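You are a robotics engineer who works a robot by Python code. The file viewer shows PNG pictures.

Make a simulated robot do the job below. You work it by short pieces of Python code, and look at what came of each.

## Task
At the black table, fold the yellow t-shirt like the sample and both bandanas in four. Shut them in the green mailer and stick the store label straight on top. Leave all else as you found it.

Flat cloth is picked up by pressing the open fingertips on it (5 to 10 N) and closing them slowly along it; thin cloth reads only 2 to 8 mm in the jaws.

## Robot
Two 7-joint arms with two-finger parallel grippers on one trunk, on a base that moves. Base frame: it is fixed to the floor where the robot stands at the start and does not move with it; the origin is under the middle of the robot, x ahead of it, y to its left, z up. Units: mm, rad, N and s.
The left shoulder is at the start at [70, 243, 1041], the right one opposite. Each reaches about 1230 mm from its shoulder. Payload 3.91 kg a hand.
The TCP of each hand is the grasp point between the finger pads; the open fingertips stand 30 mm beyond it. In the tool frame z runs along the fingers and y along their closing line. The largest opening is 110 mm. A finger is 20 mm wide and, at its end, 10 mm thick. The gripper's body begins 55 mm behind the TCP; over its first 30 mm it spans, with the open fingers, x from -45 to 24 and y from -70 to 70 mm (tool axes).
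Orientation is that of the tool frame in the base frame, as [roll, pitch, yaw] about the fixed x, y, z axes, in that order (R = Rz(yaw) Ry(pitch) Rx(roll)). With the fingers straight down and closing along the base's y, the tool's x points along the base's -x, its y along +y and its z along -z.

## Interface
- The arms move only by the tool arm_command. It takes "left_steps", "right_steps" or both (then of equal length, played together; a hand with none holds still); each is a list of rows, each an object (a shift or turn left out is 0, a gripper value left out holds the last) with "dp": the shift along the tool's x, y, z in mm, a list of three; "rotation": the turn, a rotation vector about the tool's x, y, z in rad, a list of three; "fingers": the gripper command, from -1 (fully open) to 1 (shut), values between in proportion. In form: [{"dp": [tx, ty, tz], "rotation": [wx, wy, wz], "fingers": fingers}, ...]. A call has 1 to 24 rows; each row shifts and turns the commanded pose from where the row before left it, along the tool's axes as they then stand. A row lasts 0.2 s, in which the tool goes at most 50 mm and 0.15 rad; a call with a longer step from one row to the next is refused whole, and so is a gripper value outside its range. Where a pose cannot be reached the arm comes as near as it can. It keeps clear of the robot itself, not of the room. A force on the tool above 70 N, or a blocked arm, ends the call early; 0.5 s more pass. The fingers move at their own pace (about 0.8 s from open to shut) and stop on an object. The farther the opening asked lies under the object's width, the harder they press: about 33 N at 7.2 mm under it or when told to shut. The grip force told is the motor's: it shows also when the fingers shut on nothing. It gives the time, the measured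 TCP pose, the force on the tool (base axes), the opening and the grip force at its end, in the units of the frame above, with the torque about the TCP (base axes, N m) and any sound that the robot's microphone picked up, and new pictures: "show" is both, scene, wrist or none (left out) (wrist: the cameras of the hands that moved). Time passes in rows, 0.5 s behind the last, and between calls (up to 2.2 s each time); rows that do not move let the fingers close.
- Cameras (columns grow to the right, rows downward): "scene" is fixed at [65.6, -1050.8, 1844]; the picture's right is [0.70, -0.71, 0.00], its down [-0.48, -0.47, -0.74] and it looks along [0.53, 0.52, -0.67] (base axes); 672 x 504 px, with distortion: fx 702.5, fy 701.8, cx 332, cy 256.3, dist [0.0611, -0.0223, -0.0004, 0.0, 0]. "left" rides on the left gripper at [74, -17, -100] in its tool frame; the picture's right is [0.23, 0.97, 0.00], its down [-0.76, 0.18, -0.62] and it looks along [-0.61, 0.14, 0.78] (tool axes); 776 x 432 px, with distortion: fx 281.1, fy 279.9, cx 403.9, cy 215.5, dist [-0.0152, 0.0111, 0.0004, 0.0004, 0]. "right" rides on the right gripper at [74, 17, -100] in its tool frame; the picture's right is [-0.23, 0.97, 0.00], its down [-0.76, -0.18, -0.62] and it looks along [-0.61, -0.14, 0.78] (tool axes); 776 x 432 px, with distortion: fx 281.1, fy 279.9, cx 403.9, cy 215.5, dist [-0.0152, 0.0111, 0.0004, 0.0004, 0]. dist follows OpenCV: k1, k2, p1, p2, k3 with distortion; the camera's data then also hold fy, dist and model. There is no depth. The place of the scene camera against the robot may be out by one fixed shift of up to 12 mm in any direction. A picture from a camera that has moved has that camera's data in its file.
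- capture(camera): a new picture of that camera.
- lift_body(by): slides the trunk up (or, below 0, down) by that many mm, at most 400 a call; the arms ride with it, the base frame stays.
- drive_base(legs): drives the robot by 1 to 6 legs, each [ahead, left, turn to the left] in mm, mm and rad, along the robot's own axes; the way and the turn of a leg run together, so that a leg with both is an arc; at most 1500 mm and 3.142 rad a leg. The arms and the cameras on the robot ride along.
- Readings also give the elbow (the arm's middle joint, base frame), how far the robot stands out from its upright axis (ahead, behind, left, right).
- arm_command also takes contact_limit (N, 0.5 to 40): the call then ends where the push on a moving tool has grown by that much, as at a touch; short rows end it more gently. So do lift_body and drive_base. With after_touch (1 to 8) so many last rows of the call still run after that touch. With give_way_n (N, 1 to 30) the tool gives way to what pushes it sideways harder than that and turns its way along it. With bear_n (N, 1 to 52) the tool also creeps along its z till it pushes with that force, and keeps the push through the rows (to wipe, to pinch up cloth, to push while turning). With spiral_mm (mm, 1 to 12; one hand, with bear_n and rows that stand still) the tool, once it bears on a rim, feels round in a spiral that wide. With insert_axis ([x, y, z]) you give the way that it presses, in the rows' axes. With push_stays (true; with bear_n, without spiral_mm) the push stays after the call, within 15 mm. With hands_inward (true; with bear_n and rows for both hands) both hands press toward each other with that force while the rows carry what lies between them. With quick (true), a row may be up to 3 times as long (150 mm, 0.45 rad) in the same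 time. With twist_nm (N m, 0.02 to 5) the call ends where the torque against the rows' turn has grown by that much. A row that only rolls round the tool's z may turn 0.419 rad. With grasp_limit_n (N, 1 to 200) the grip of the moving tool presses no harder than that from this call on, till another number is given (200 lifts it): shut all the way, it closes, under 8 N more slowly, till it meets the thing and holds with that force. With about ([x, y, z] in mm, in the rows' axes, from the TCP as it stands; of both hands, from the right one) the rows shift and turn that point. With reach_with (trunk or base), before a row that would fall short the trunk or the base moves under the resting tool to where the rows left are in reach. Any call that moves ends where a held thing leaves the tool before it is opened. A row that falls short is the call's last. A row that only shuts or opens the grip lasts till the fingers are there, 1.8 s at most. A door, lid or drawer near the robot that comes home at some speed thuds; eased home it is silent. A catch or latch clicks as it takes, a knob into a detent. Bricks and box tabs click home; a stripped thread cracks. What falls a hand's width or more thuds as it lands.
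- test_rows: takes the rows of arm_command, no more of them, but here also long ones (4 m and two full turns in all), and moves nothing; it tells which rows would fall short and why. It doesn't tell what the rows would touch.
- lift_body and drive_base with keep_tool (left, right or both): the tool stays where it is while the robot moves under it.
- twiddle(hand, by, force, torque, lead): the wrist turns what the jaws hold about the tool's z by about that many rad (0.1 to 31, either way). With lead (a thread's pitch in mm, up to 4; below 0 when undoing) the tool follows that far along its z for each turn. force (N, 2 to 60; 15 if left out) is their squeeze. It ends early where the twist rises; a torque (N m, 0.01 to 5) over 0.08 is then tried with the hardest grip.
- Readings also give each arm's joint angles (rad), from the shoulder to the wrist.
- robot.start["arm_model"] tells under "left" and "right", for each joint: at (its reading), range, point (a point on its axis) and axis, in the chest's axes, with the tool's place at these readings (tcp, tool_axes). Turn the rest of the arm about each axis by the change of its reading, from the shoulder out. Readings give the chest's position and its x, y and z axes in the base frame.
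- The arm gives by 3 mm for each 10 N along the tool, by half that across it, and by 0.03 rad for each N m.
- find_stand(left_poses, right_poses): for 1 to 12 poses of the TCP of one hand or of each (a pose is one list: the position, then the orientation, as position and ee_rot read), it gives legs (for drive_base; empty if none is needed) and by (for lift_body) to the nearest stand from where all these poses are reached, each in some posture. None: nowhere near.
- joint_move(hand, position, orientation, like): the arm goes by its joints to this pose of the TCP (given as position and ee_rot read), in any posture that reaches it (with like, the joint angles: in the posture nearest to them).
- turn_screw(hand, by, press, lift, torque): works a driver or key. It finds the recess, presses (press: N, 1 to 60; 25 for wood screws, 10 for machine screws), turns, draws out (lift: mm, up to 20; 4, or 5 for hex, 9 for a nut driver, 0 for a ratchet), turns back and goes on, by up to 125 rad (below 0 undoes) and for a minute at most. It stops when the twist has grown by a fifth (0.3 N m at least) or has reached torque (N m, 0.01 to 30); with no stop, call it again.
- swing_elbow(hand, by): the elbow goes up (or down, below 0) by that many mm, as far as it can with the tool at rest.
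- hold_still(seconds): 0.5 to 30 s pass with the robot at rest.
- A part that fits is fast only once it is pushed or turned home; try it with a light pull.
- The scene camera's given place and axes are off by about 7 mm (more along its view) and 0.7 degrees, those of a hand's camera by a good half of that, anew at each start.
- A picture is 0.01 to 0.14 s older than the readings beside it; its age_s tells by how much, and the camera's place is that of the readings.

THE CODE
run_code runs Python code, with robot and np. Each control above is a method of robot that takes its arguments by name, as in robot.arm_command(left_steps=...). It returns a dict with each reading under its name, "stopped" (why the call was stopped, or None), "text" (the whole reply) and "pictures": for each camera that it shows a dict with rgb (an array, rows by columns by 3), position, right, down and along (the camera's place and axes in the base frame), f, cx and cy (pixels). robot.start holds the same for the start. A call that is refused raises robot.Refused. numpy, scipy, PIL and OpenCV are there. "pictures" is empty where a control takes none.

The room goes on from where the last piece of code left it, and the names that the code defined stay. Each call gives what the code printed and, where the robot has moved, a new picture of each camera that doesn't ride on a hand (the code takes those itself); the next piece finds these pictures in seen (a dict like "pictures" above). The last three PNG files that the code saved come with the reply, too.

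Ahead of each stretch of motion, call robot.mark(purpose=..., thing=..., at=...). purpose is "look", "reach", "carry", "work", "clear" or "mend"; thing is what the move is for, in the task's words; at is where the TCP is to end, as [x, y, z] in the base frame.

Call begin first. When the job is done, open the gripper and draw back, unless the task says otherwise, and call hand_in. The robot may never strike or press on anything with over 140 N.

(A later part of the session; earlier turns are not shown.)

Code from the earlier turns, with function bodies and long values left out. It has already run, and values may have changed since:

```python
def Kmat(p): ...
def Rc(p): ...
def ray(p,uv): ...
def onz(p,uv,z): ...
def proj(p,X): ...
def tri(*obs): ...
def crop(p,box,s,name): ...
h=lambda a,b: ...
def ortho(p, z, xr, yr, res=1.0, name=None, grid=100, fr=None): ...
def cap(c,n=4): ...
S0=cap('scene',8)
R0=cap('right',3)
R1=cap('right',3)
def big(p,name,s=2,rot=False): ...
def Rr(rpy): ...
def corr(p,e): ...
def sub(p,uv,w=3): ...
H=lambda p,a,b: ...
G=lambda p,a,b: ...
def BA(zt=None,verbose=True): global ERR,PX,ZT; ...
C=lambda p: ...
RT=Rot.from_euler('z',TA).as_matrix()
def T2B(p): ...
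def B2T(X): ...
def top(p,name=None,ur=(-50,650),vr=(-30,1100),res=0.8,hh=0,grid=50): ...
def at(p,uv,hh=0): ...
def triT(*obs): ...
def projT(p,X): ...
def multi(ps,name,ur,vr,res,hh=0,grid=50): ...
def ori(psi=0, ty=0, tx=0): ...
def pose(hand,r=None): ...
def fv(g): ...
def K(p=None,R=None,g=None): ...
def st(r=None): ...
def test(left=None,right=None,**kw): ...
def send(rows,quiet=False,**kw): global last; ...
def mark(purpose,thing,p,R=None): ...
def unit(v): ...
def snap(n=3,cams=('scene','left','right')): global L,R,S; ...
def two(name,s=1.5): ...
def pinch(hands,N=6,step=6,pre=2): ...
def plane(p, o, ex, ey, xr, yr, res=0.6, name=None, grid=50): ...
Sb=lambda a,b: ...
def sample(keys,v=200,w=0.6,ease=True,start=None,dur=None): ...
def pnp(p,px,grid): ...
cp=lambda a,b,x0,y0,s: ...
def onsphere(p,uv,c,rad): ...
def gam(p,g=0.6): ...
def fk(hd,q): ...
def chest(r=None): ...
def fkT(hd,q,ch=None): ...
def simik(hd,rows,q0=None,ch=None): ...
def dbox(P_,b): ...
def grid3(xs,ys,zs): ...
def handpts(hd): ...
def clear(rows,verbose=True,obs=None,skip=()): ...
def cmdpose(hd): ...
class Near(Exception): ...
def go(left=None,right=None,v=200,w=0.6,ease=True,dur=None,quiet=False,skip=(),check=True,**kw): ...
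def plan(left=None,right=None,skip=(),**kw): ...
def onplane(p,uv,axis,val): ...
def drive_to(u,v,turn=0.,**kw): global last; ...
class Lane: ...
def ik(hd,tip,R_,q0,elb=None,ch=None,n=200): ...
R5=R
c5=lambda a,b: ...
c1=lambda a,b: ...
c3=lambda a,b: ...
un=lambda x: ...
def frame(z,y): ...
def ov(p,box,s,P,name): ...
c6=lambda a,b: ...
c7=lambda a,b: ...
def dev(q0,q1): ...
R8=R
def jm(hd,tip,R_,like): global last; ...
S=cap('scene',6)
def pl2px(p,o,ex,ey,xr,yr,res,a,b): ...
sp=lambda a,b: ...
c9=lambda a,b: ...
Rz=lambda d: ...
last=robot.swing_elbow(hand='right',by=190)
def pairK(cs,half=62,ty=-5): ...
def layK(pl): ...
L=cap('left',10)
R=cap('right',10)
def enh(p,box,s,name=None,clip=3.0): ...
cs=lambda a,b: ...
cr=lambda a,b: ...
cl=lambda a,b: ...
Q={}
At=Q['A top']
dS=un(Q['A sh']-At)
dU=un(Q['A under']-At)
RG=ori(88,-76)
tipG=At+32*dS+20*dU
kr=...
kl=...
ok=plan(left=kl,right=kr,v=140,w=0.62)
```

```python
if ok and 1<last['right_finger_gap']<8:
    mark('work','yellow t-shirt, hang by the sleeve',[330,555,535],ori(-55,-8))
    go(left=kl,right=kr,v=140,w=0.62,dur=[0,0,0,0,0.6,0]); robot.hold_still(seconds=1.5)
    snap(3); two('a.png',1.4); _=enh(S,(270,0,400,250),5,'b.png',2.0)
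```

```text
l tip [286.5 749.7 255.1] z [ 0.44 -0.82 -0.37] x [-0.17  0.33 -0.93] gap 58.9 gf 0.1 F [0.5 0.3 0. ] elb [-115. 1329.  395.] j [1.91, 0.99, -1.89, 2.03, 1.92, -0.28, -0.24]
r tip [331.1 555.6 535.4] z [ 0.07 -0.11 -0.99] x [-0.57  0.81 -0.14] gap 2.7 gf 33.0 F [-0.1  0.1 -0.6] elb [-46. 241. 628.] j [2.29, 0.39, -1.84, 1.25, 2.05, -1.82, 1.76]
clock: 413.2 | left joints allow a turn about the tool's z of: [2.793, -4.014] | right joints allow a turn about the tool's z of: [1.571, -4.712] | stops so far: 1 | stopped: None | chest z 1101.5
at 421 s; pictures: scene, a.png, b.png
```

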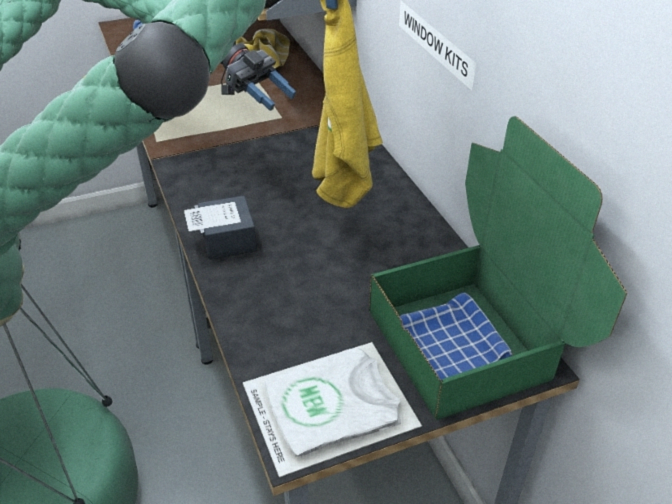

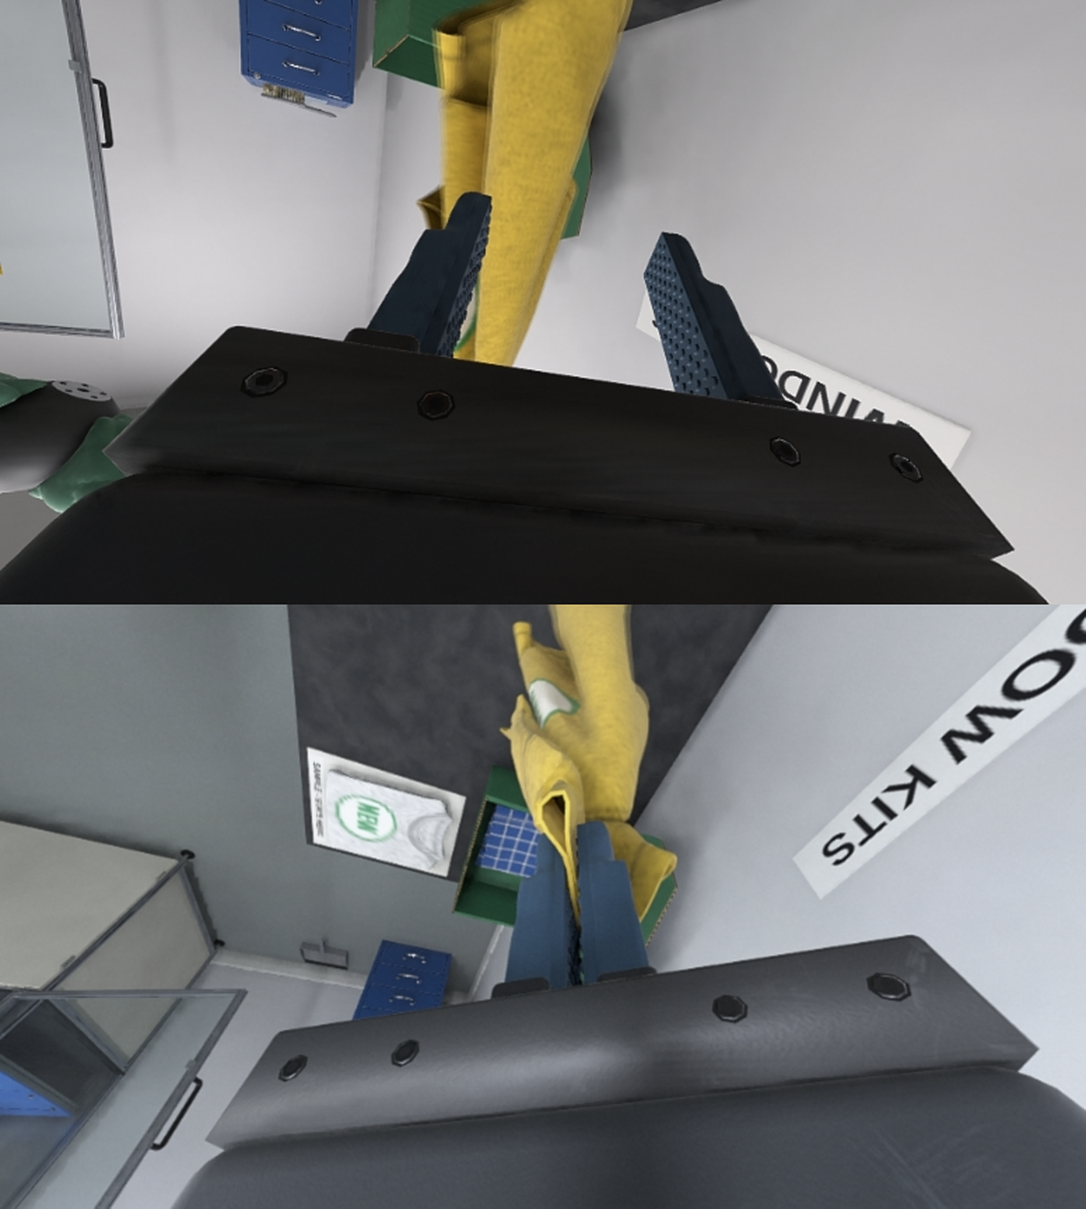

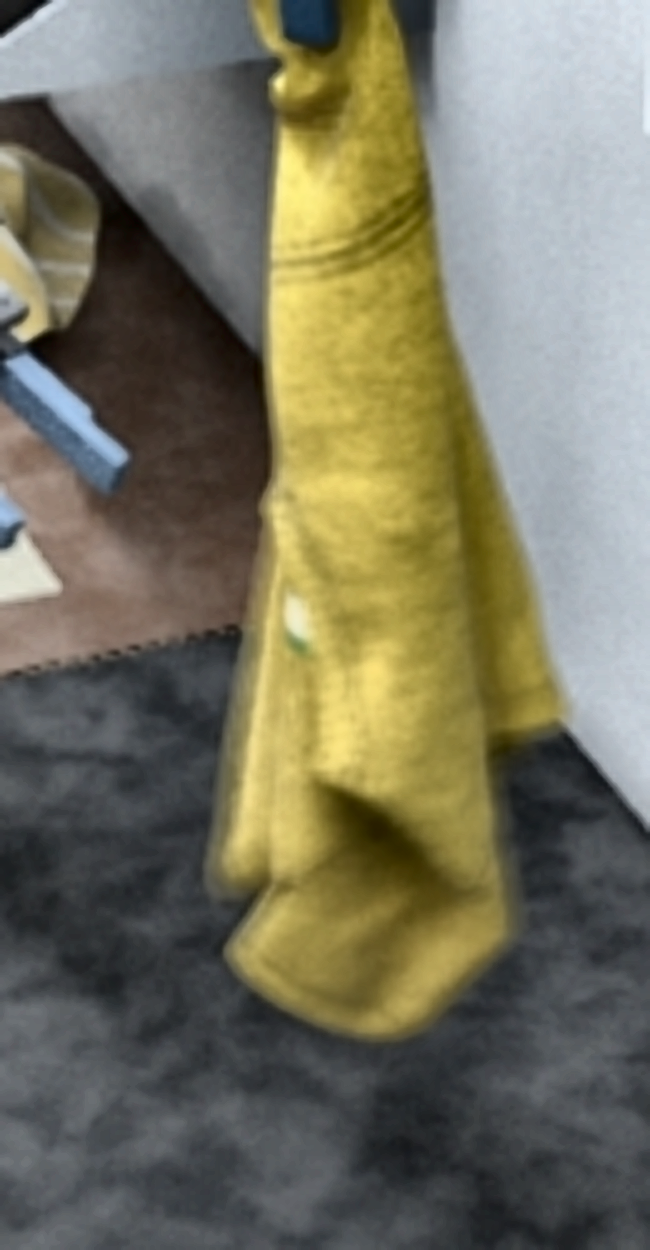

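```python
snap(3); print(S['same'],L['same'],R['same']); S13,L13,R13=S,L,R
_=enh(S,(295,0,395,220),5,'a.png',2.0); _=enh(L,(270,0,470,280),4,'b.png',2.0); _=enh(R,(340,0,500,250),5,'c.png',2.0)
```

```text
2.4473832357016883 1.0699495672648593 6.314135683148785
at 421 s; pictures: a.png, b.png, c.png
```

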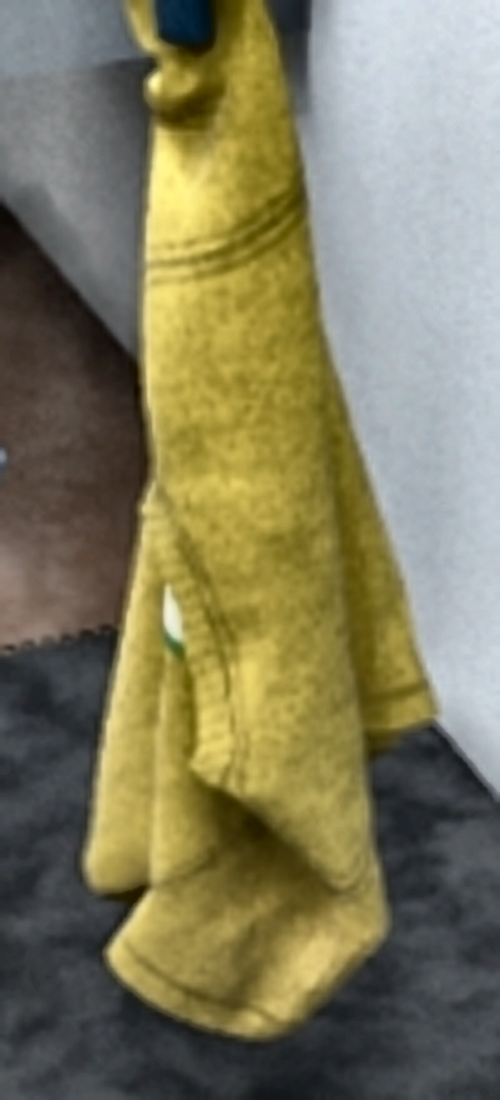

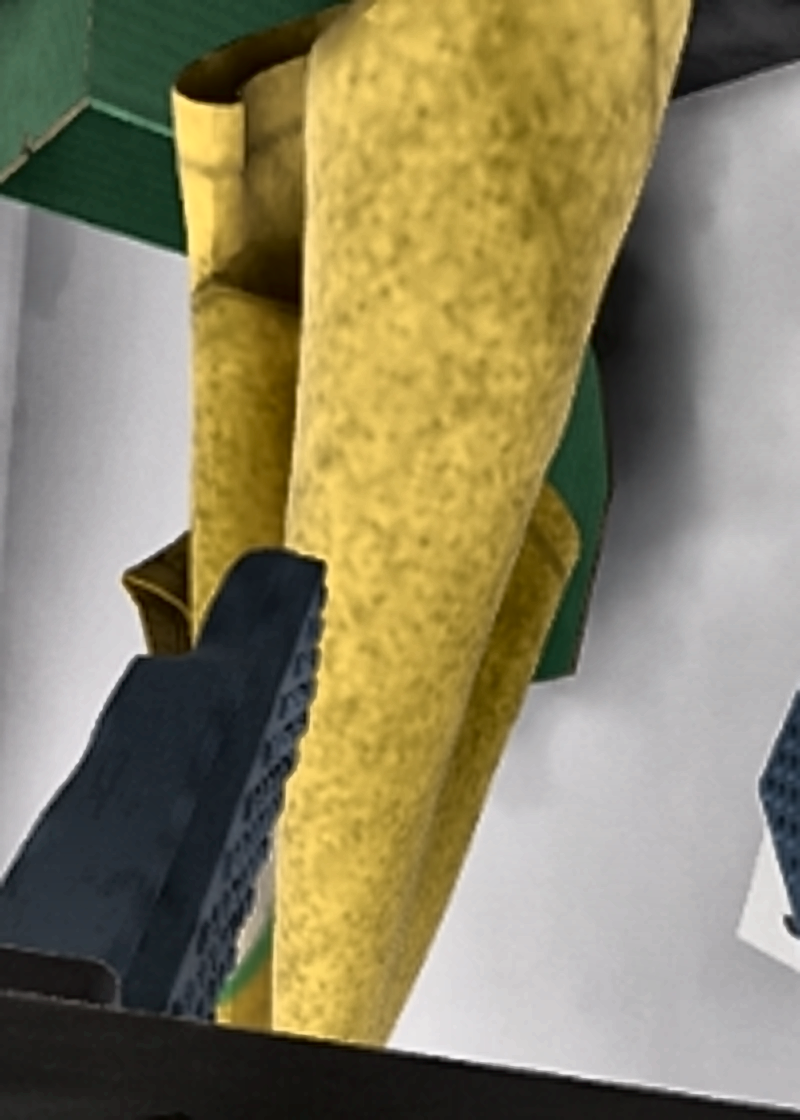

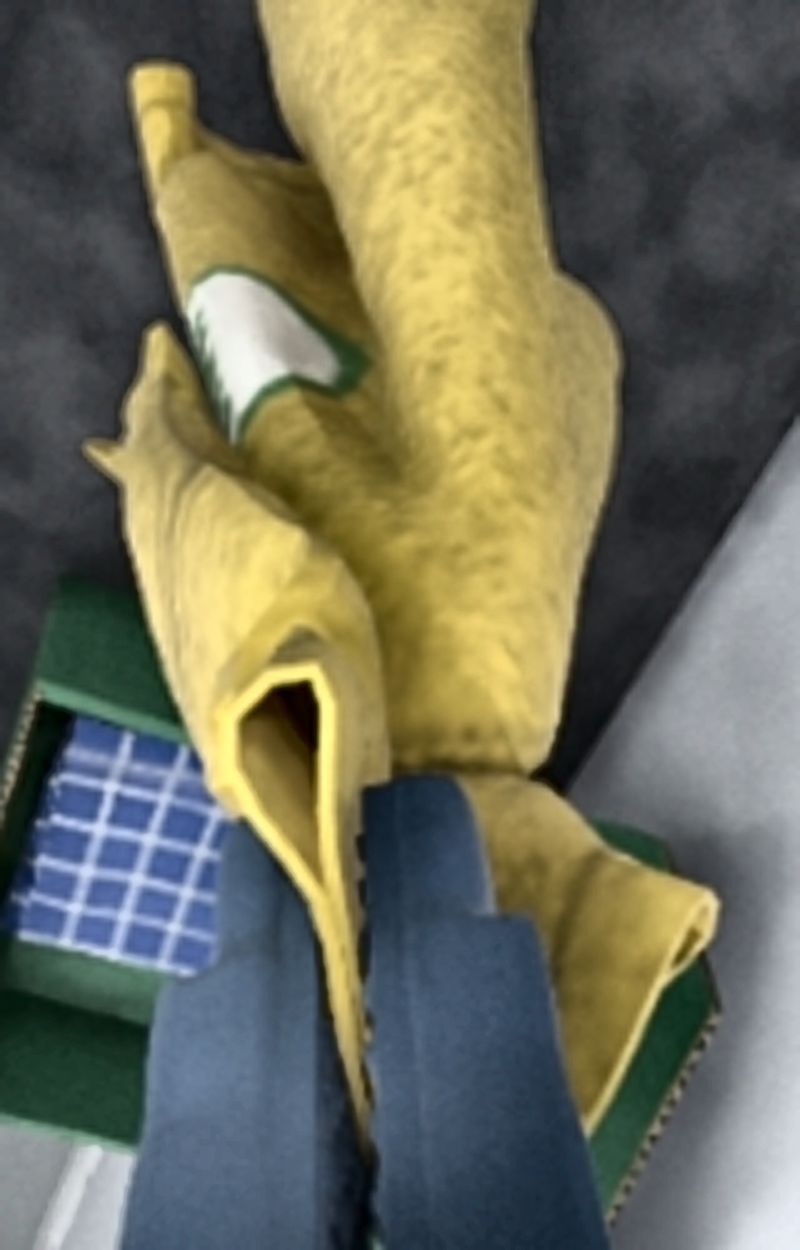

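```python
cs=lambda a,b:cp(a,b,295,0,5); cl=lambda a,b:cp(a,b,270,0,4); cr=lambda a,b:cp(a,b,340,0,5)
Q2={}
Q2['NB'],e=triT((S,cs(195,768)),(L,cl(125,578)),(R,cr(86,445))); print('NB',Q2['NB'],e)
Q2['NA'],e=triT((S,cs(148,500)),(R,cr(158,325))); print('NA',Q2['NA'],e)
Q2['Bu'],e=triT((S,cs(106,955)),(L,cl(205,100)),(R,cr(160,66))); print('Bu',Q2['Bu'],e)
Q2['Bp'],e=triT((S,cs(158,882)),(L,cl(205,288)),(R,cr(175,160))); print('Bp',Q2['Bp'],e)
Q2['H1'],e=triT((S,cs(438,715)),(R,cr(715,905))); print('H',Q2['H1'],e)
print('NB2',triT((S,cs(228,790)),(L,cl(190,533))))
for nm,uv,c,rad in [('shB',(345,888),Q2['NB'],90),('shB',(345,888),Q2['Bp'],115),('topB',(272,1036),Q2['Bu'],97),('kink',(387,930),Q2['Bp'],120)]:
    print(nm,rad,onsphere(S,cs(*uv),c,rad))
```

```text
NB [298.4 480.3 277.6] [2.7, 3.2, 1.0]
NA [305.  543.6 362.7] [1.1, 1.1]
Bu [288.4 543.6 149.1] [3.1, 1.2, 3.9]
Bp [301.1 529.9 190.7] [2.9, 4.6, 2.4]
H [442.7 458.1 325.5] [56.9, 56.9]
NB2 (array([315.2, 484.3, 260.1]), [2.4, 2.4])
shB 90 [array([328.6, 395.9, 269.5]), array([361.3, 466.2, 214.8])]
shB 115 [array([347.2, 435.9, 238.3]), array([403.2, 556.2, 144.8])]
topB 97 [array([325. , 454.2, 157.6]), array([362.1, 539.1,  86.2])]
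kink 120 [array([364.3, 431.2, 216.4]), array([410.1, 525.7, 140.6])]
at 421 s; pictures: none, as the robot has not moved
```

```python
kr=[K([335,548,535],ori(5,-6)),K([342,535,535],ori(70,-4,4)),K([348,522,535],ori(133,0,5))]
if plan(right=kr,v=100,w=0.7):
    mark('work','yellow t-shirt, turn the shoulder to the left hand',[348,522,535],ori(133,0,5))
    go(right=kr,v=100,w=0.7); robot.hold_still(seconds=3)
```

```text
near: {} end q/elbow/min elbow h: {'right': ([2.05, 0.47, -1.45, 1.22, 1.87, -1.93, -1.49], [2.0, 204.0, 534.0], 534)}
25 rows: every row is in reach
l tip [286.8 749.8 254.5] z [ 0.44 -0.82 -0.38] x [-0.17  0.33 -0.93] gap 58.9 gf 0.1 F [0.4 0.4 0.6] elb [-115. 1330.  394.] j [1.9, 0.99, -1.88, 2.03, 1.93, -0.28, -0.24]
r tip [348.4 521.5 533.4] z [ 0.06  0.06 -1.  ] x [ 0.68 -0.73 -0.  ] gap 2.5 gf 33.3 F [ 0.3 -0.4 -0.3] elb [-20. 196. 562.] j [2.13, 0.48, -1.59, 1.23, 1.97, -1.86, -1.5]
clock: 426.7 | right joints allow a turn about the tool's z of: [4.887, -1.396] | stops so far: 1 | stopped: None | chest z 1100.9
at 430 s; pictures: scene
```

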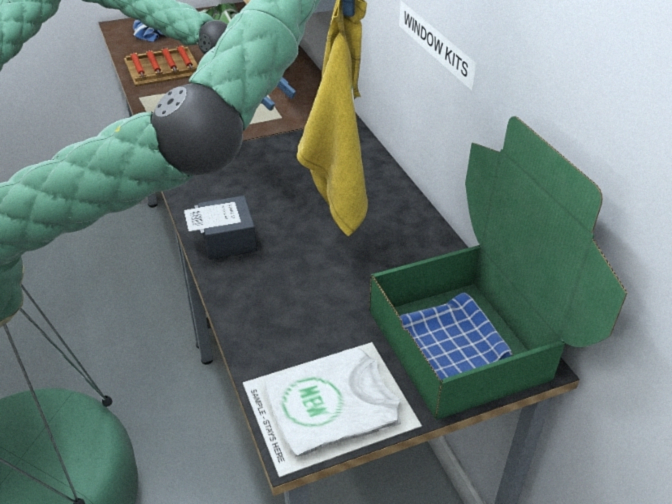

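```python
snap(3); S14,L14,R14=S,L,R; two('a.png',1.3)
_=enh(S,(295,0,405,230),5,'b.png',2.0)
```

```text
at 431 s; pictures: a.png, b.png
```

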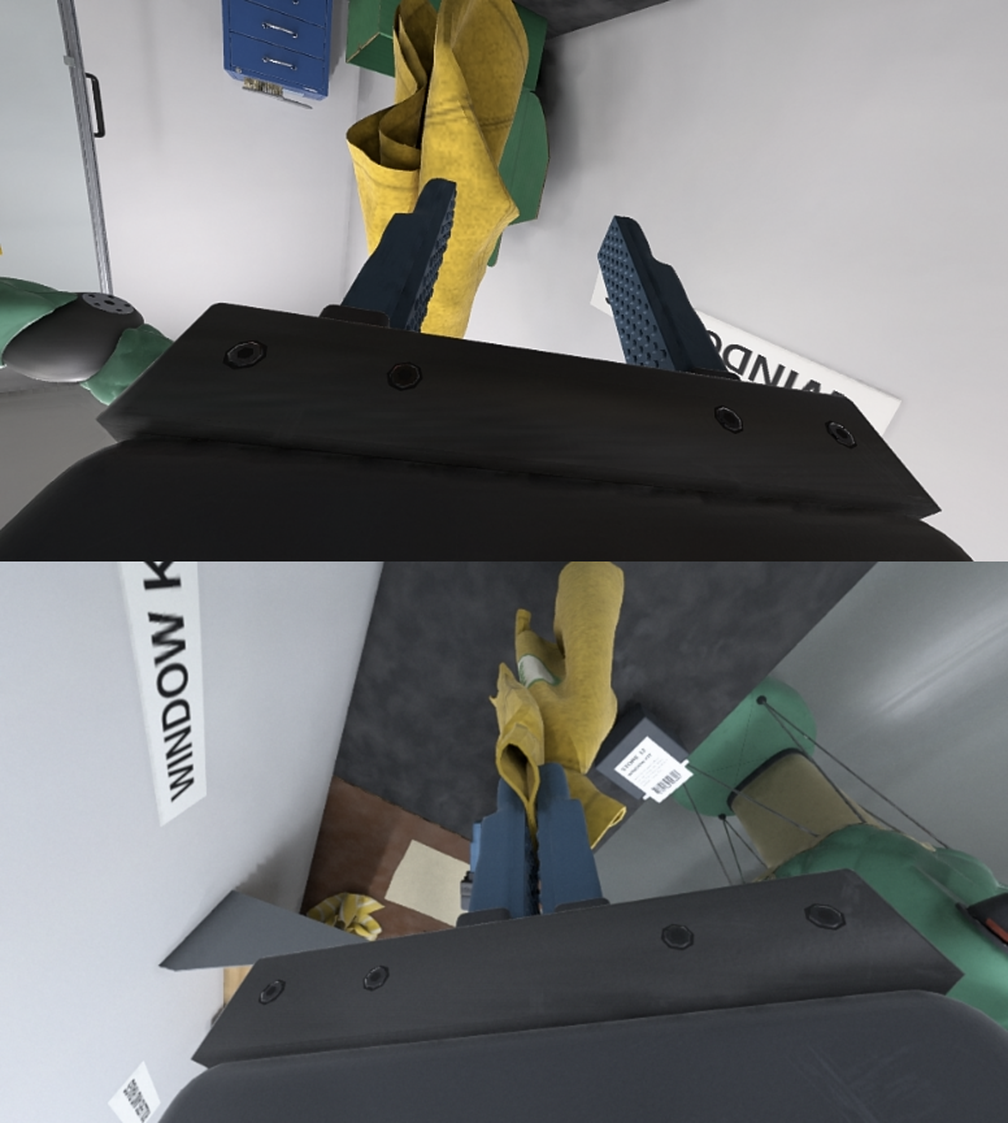

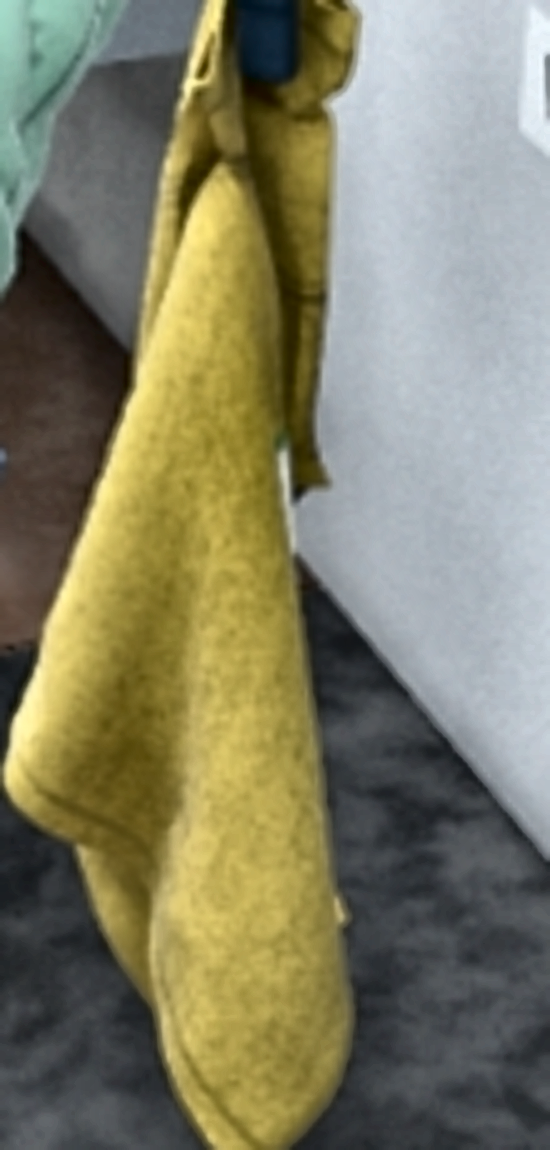

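```python
L=cap('left',8); L14=L
_=enh(L,(255,0,425,230),5,'a.png',2.0)
# earlier views, carried along with the right hand
pO,RO=np.array([331.1,555.6,535.4]),None; pN=pose('right')[0]; Qz=Rz(188)
P={k:pN+Qz@(Q2[k]-pO) for k in('NA','NB','Bu','Bp')}; P['sh']=pN+Qz@(np.array([355,455,224])-pO); P['top']=pN+Qz@(np.array([325,454,158])-pO)
print({k:v.round() for k,v in P.items()}); ov(L,(255,0,425,230),5,P,'b.png')
```

```text
{'NA': array([373., 537., 361.]), 'NB': array([370., 601., 276.]), 'Bu': array([389., 539., 147.]), 'Bp': array([375., 551., 189.]), 'sh': array([311., 618., 222.]), 'top': array([340., 623., 156.])}
at 431 s; pictures: a.png, b.png
```

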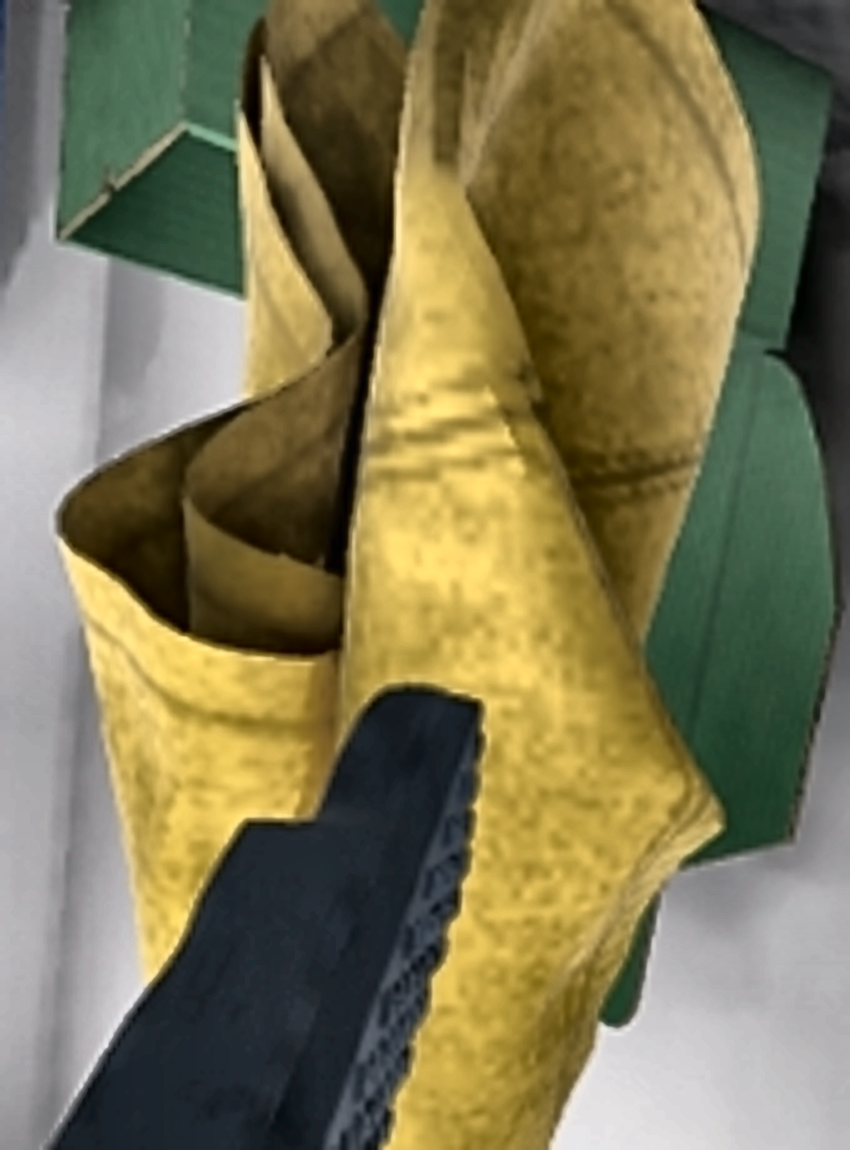

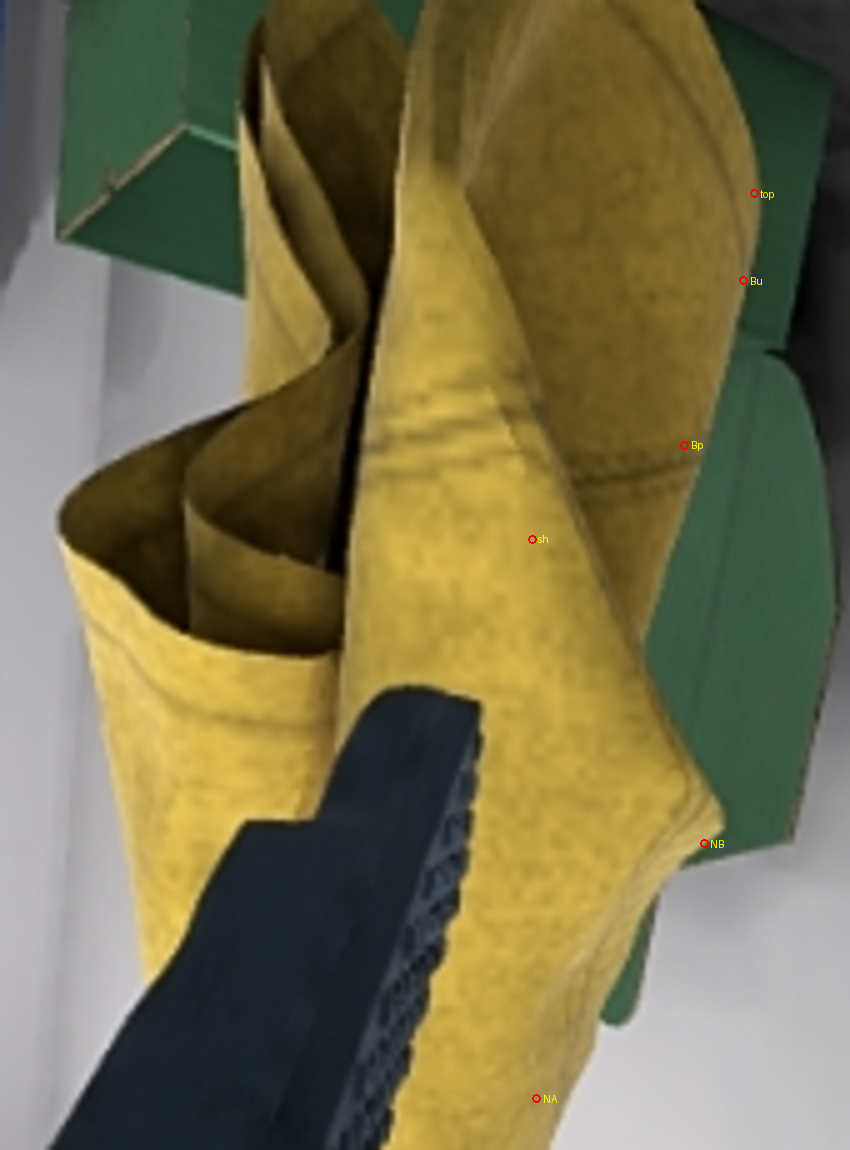

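```python
def rayT(p,uv):
    q=C(p); return B2T(q['position']),RT.T@ray(q,uv)
def meet(rs):
    A_=np.zeros((3,3)); b=np.zeros(3)
    for o,d in rs: M=np.eye(3)-np.outer(d,d); A_+=M; b+=M@o
    X=np.linalg.solve(A_,b); return X.round(1),[round(float(np.linalg.norm(np.cross(X-o,d))),1) for o,d in rs]
car=lambda r:(pN+Qz@(r[0]-pO),Qz@r[1])
c14=lambda a,b:cp(a,b,255,0,5); s13=lambda a,b:cp(a,b,295,0,5)
T={}
for nm,s_,l_ in [('NB',(195,768),(722,825)),('rib',(238,785),(680,775)),('sh',(348,888),(515,435)),('kink',(387,930),(440,180)),('Bp',(158,882),(698,472)),('Bu',(106,955),(752,250)),('arm',(262,828),(570,480)),('backarm',(378,862),(365,465))]:
    T[nm],e=meet([car(rayT(S13,s13(*s_))),rayT(L14,c14(*l_))]); print(nm,T[nm],e)
print(np.linalg.norm(T['sh']-T['NB']),np.linalg.norm(T['sh']-T['Bp']),np.linalg.norm(T['sh']-T['kink']))
```

```text
NB [370.4 601.1 273.6] [4.1, 4.1]
rib [354.3 604.7 264.4] [5.1, 5.1]
sh [306.7 604.8 207.4] [4.5, 4.5]
kink [287.4 595.7 172.4] [8.1, 8.1]
Bp [374.  560.3 195.3] [0.6, 0.6]
Bu [391.5 534.  140.2] [2.0, 2.0]
arm [334.5 564.9 211. ] [8.2, 8.2]
backarm [287.6 592.4 214.3] [0.9, 0.9]
91.94465726729314 81.58400578544793 40.99146252575039
at 431 s; pictures: none, as the robot has not moved
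```

```python
RG=ori(-52,-64)
kl=[K([268,695,180],RG,56)]
if plan(left=kl+[K([335,605,135])],v=100,w=0.5):
    mark('reach','yellow t-shirt, second sleeve',[335,605,135],RG)
    go(left=kl,v=100,w=0.5); snap(4); two('a.png',1.3); L15=L; _=enh(L,(280,0,540,270),4,'b.png',2.0)
```

```text
near: {} end q/elbow/min elbow h: {'left': ([1.66, 0.69, -1.79, 1.93, 0.75, -0.42, 0.93], [14.0, 1217.0, 323.0], 323)}
12 rows: every row is in reach
l tip [266.9 694.6 180.6] z [ 0.55 -0.71 -0.43] x [-0.27  0.34 -0.9 ] gap 55.9 gf 0.1 F [0.3 0.4 0.2] elb [ -71. 1301.  353.] j [1.74, 0.91, -1.81, 2.13, 0.87, -0.43, 0.83]
r tip [347.9 522.3 534.1] z [ 0.06  0.06 -1.  ] x [ 0.68 -0.73  0.  ] gap 2.5 gf 33.2 F [ 0.2 -0.3 -0.3] elb [-20. 196. 563.] j [2.13, 0.48, -1.59, 1.23, 1.97, -1.86, -1.5]
clock: 432.8 | left joints allow a turn about the tool's z of: [5.585, -3.491] | stops so far: 1 | stopped: None | chest z 1102.0
at 433 s; pictures: scene, a.png, b.png
```

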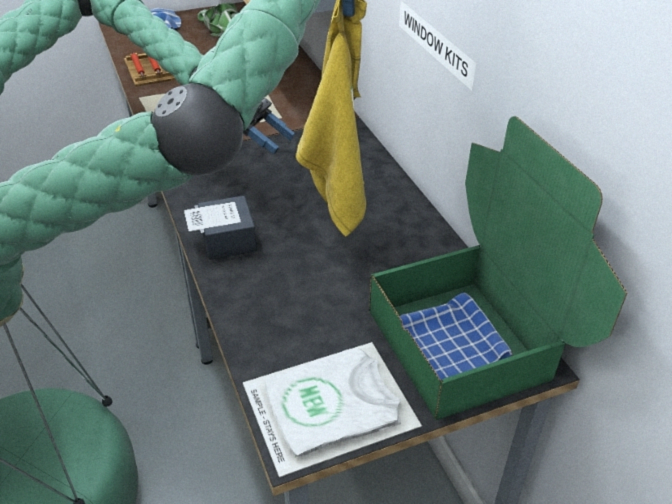

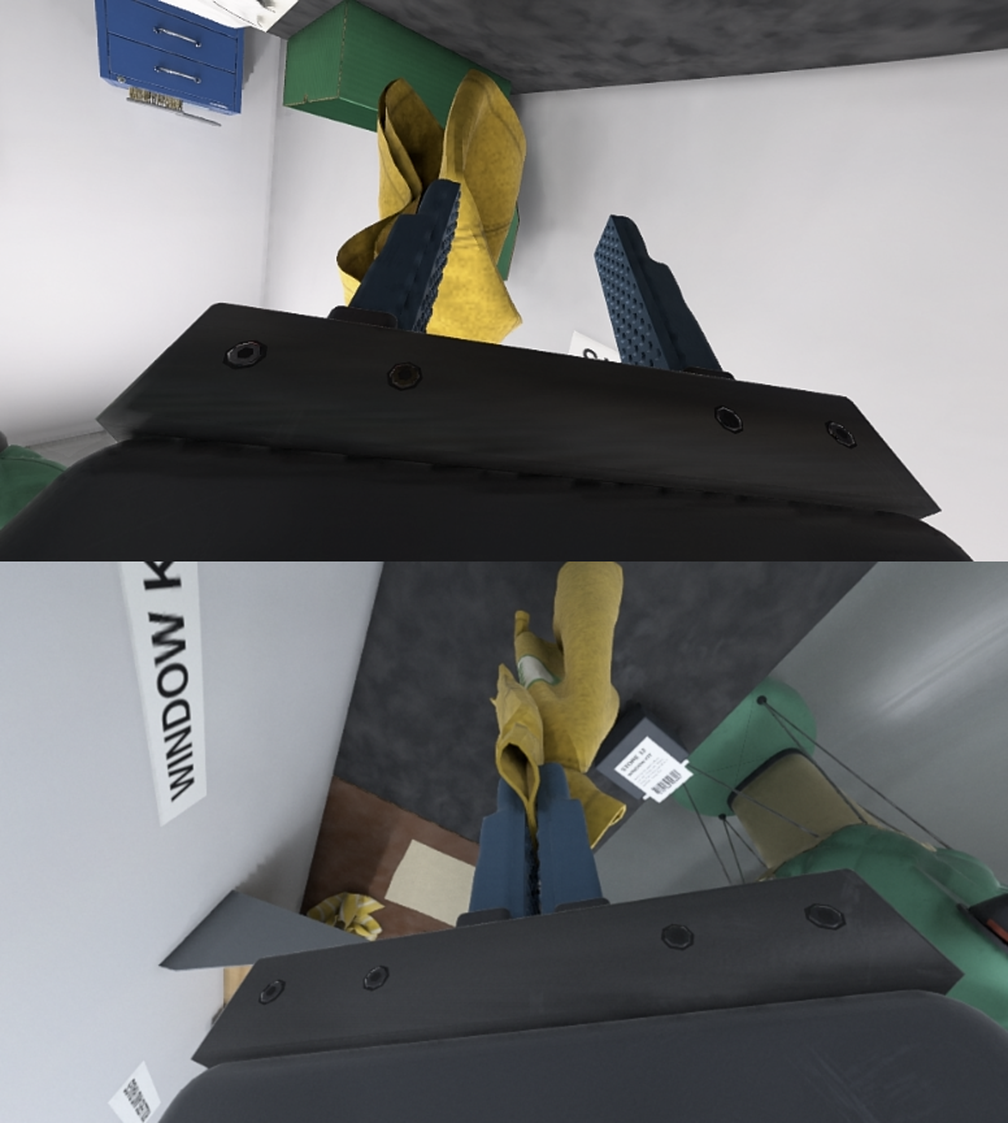

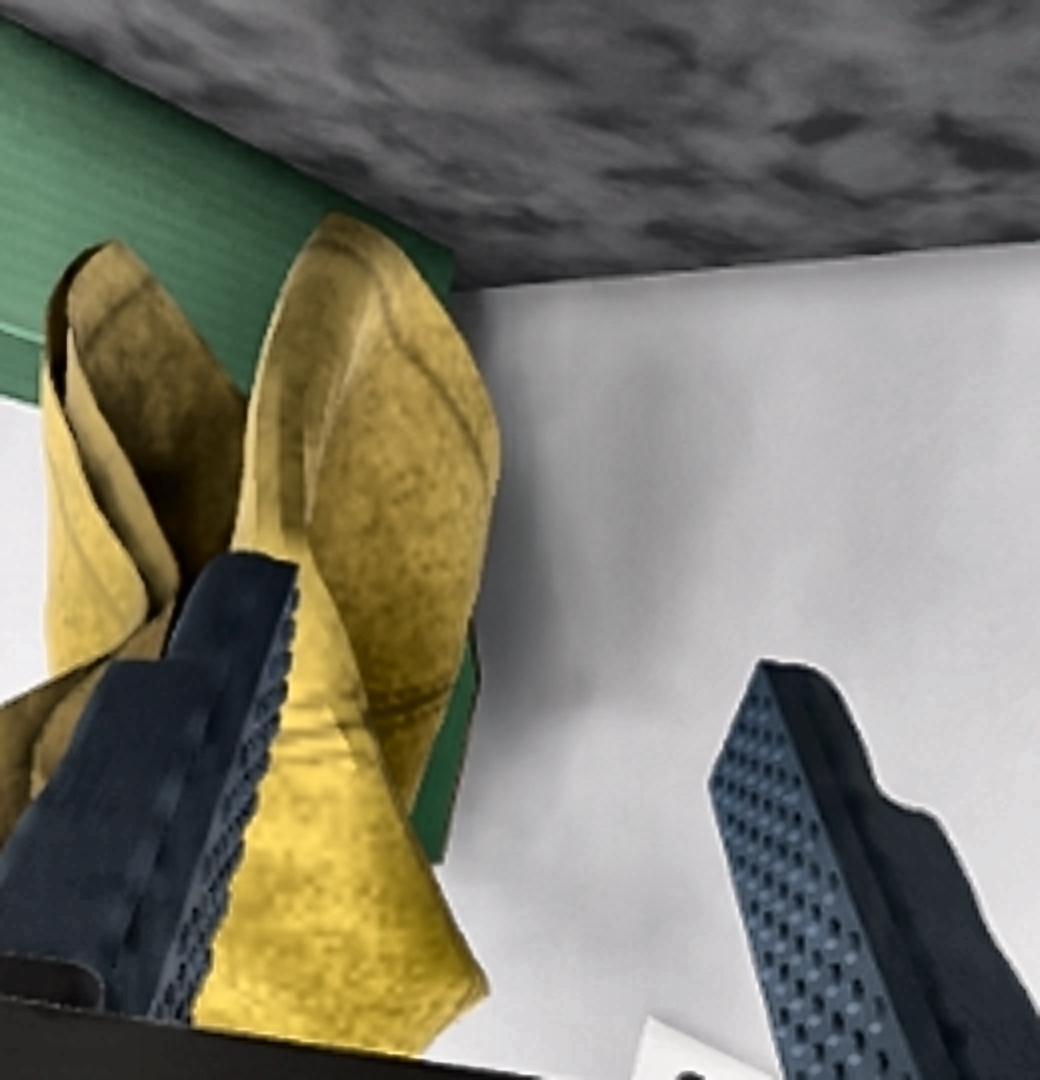

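```python
c15=lambda a,b:cp(a,b,280,0,4)
for nm,a,b,s_ in [('kink',(440,178),(282,532),(387,930)),('NB',(722,825),(488,992),(195,768)),('sh',(500,432),(345,735),(348,888)),('Bp',(698,472),(450,695),(158,882)),('Bu',(752,250),(497,480),(106,955)),('st',(610,0),(385,325),None),('top',None,(335,213),(272,1036))]:
    rs=[rayT(L15,c15(*b))]
    if a: rs.append(rayT(L14,c14(*a))); print(nm,'LL',*meet(rs))
    if s_: rs.append(car(rayT(S13,s13(*s_)))); print(nm,'all',*meet(rs))
```

```text
kink LL [294.7 588.  164.3] [1.1, 1.1]
kink all [288.2 593.6 169.1] [4.1, 6.4, 10.2]
NB LL [375.2 598.6 271.5] [0.4, 0.4]
NB all [371.1 600.6 272.4] [2.2, 3.1, 5.2]
sh LL [307.5 603.9 204.1] [0.0, 0.0]
sh all [306.2 602.9 205.8] [2.4, 2.3, 4.6]
Bp LL [372.5 562.7 195.9] [0.9, 0.9]
Bp all [373.8 560.7 196. ] [0.8, 1.0, 0.2]
Bu LL [392.5 538.3 136.6] [3.2, 3.2]
Bu all [392.6 535.5 138.1] [5.6, 0.8, 4.8]
st LL [341.9 543.6 106.9] [0.2, 0.2]
top all [319.2 545.   90.5] [2.4, 2.4]
at 433 s; pictures: none, as the robot has not moved
```

```python
kink=np.array([294.7,588.5,166.]); RG=ori(-53,-78); tipG=kink+32*RG[:,2]+3*RG[:,1]+np.array([0,0,4]); print(tipG)
kl=[K(tipG-62*RG[:,2],RG,62),K(tipG,RG,60)]
if plan(left=kl,v=80,w=0.5):
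    go(left=kl,v=80,w=0.5); snap(2); two('a.png',1.3); _=enh(L,(280,0,540,270),4,'b.png',1.5)
```

```text
[315.933152   565.30757601 163.34682589]
near: {} end q/elbow/min elbow h: {'left': ([1.38, 0.68, -1.5, 1.97, 0.38, -0.43, 1.07], [11.0, 1211.0, 215.0], 215)}
10 rows: every row is in reach
l tip [316.8 565.3 163. ] z [ 0.59 -0.78 -0.21] x [-0.12  0.17 -0.98] gap 60.3 gf 0.1 F [0.3 0.5 0.6] elb [   6. 1208.  215.] j [1.37, 0.68, -1.49, 1.97, 0.38, -0.44, 1.04]
r tip [347.8 520.8 534. ] z [ 0.06  0.06 -1.  ] x [ 0.68 -0.73 -0.  ] gap 2.5 gf 33.3 F [ 0.  -0.3 -0.3] elb [-21. 195. 564.] j [2.13, 0.48, -1.59, 1.24, 1.97, -1.86, -1.5]
clock: 436.3 | left joints allow a turn about the tool's z of: [5.934, -3.491] | stops so far: 1 | stopped: None | chest z 1102.6
at 436 s; pictures: scene, a.png, b.png
```

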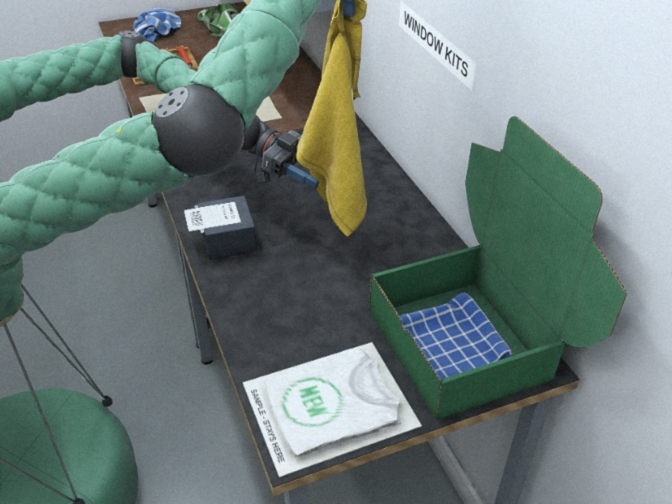

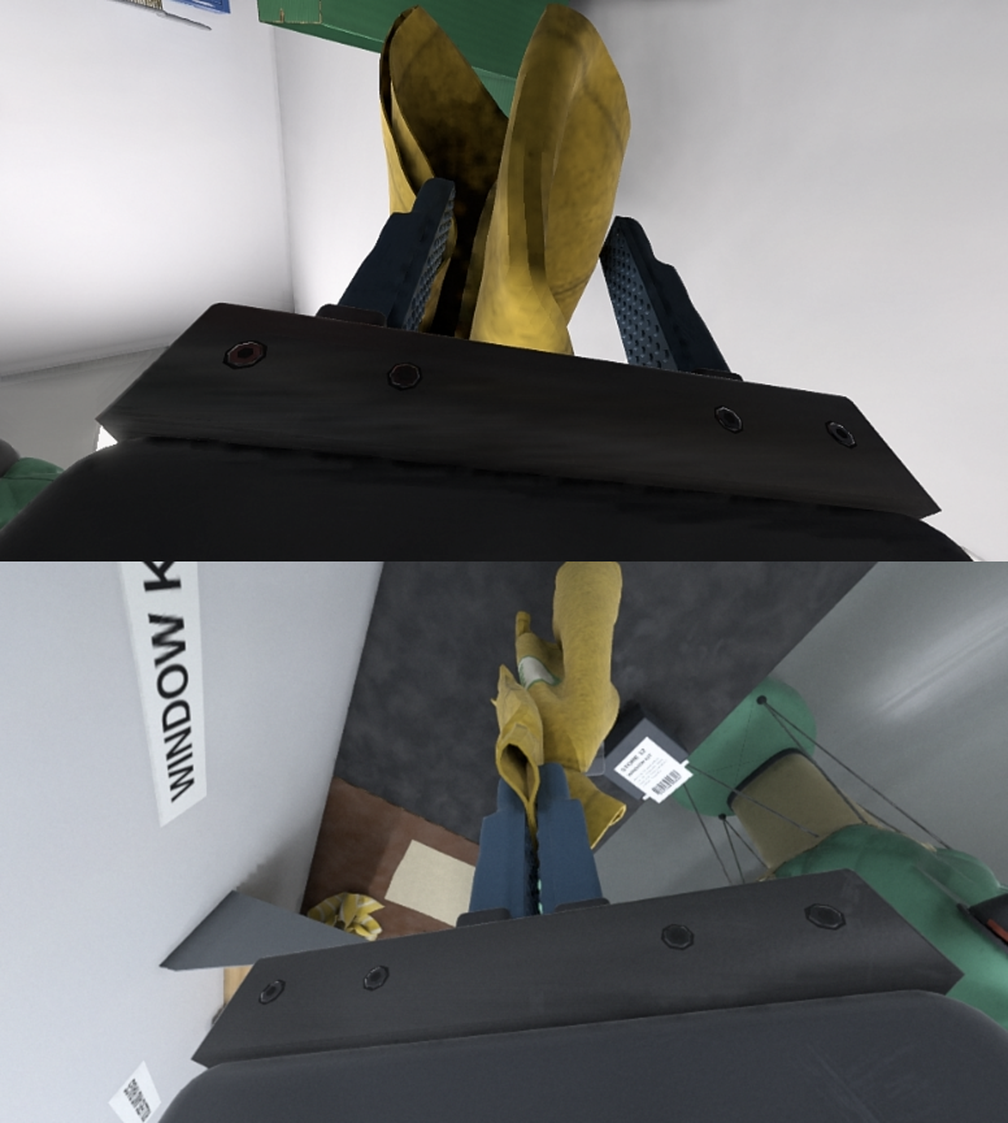

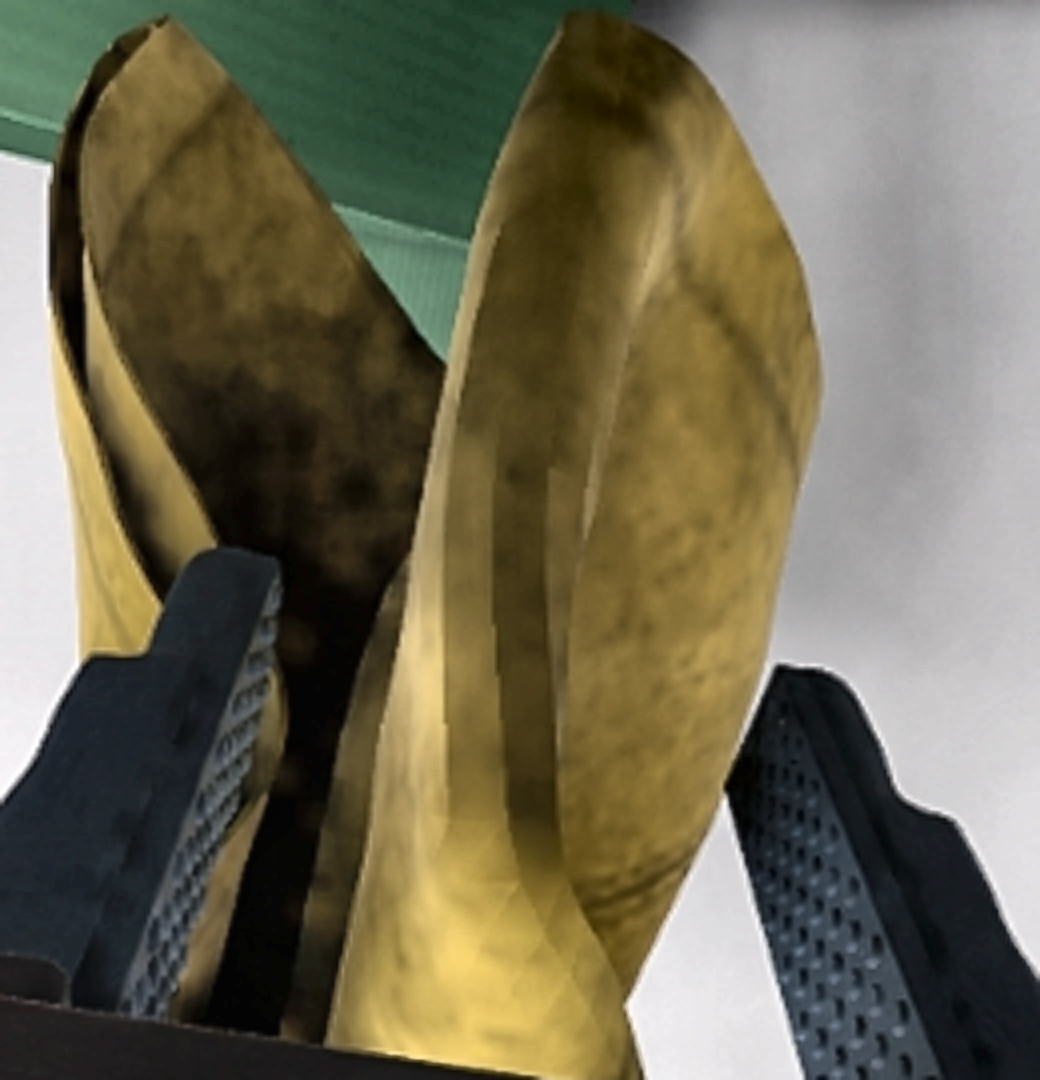

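```python
go(left=[K(None,None,22),K(None,None,0)],dur=[0.8,0.7],ease=False)
snap(1); two('a.png',1.2)
RLs=ori(-180,4); RRs=ori(180,52)
kl=[K([375,605,235],ori(-82,-48)),K([455,570,340],ori(-138,-14)),K([490,505,412],RLs)]
kr=[K([295,495,510],ori(150,12)),K([195,485,440],ori(170,38)),K([128,505,397],RRs)]
pl=[(505,352),(548,325),(835,40)]
fl=[K([490,v_,hh]) for v_,hh in pl]; fr=[K([128,v_,hh-10]) for v_,hh in pl]
ok=plan(left=kl,right=kr,v=130,w=0.55); plan(left=kl+fl,right=kr+fr,v=130,w=0.55)
```

```text
l tip [316.6 565.2 163.1] z [ 0.59 -0.78 -0.2 ] x [-0.12  0.16 -0.98] gap 2.9 gf 32.9 F [0.3 0.7 0.6] elb [   6. 1208.  211.] j [1.36, 0.68, -1.48, 1.97, 0.38, -0.44, 1.05]
r tip [347.8 520.9 534. ] z [ 0.06  0.06 -1.  ] x [ 0.68 -0.73 -0.  ] gap 2.5 gf 33.2 F [ 0.  -0.3 -0.3] elb [-21. 195. 564.] j [2.13, 0.48, -1.59, 1.24, 1.97, -1.86, -1.5]
clock: 440.0 | left joints allow a turn about the tool's z of: [5.934, -3.491] | stops so far: 1 | stopped: None | chest z 1102.6
near: {} end q/elbow/min elbow h: {'left': ([2.1, -0.3, -2.55, 0.37, -0.41, 1.66, 0.5], [28.0, 723.0, 527.0], 244), 'right': ([2.17, 0.91, -1.61, 2.38, 1.22, -1.5, -1.66], [-138.0, 13.0, 502.0], 502)}
26 rows: left hand would fall short: row 13 (row 13: joint 4 at its end (1 is at the shoulder); short by 12.0 mm and 0.087 rad; the last pose is in reach with the trunk moved by 50.0 mm; with reach_with the robot looks for a place from which the rows are in reach)
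near: {} end q/elbow/min elbow h: {'left': ([2.02, 0.26, -2.57, 1.22, -0.79, 0.97, 0.52], [63.0, 1021.0, 496.0], 245), 'right': ([1.68, 0.1, -1.93, 2.1, 0.67, -1.66, -1.03], [105.0, 394.0, 346.0], 346)}
45 rows: left hand would fall short: row 11, 12 (row 11: the arm is stretched; short by 7.0 mm and 0.035 rad; another posture of the arm reaches the last pose; with reach_with the robot looks for a place from which the rows are in reach)
at 441 s; pictures: scene, a.png
```

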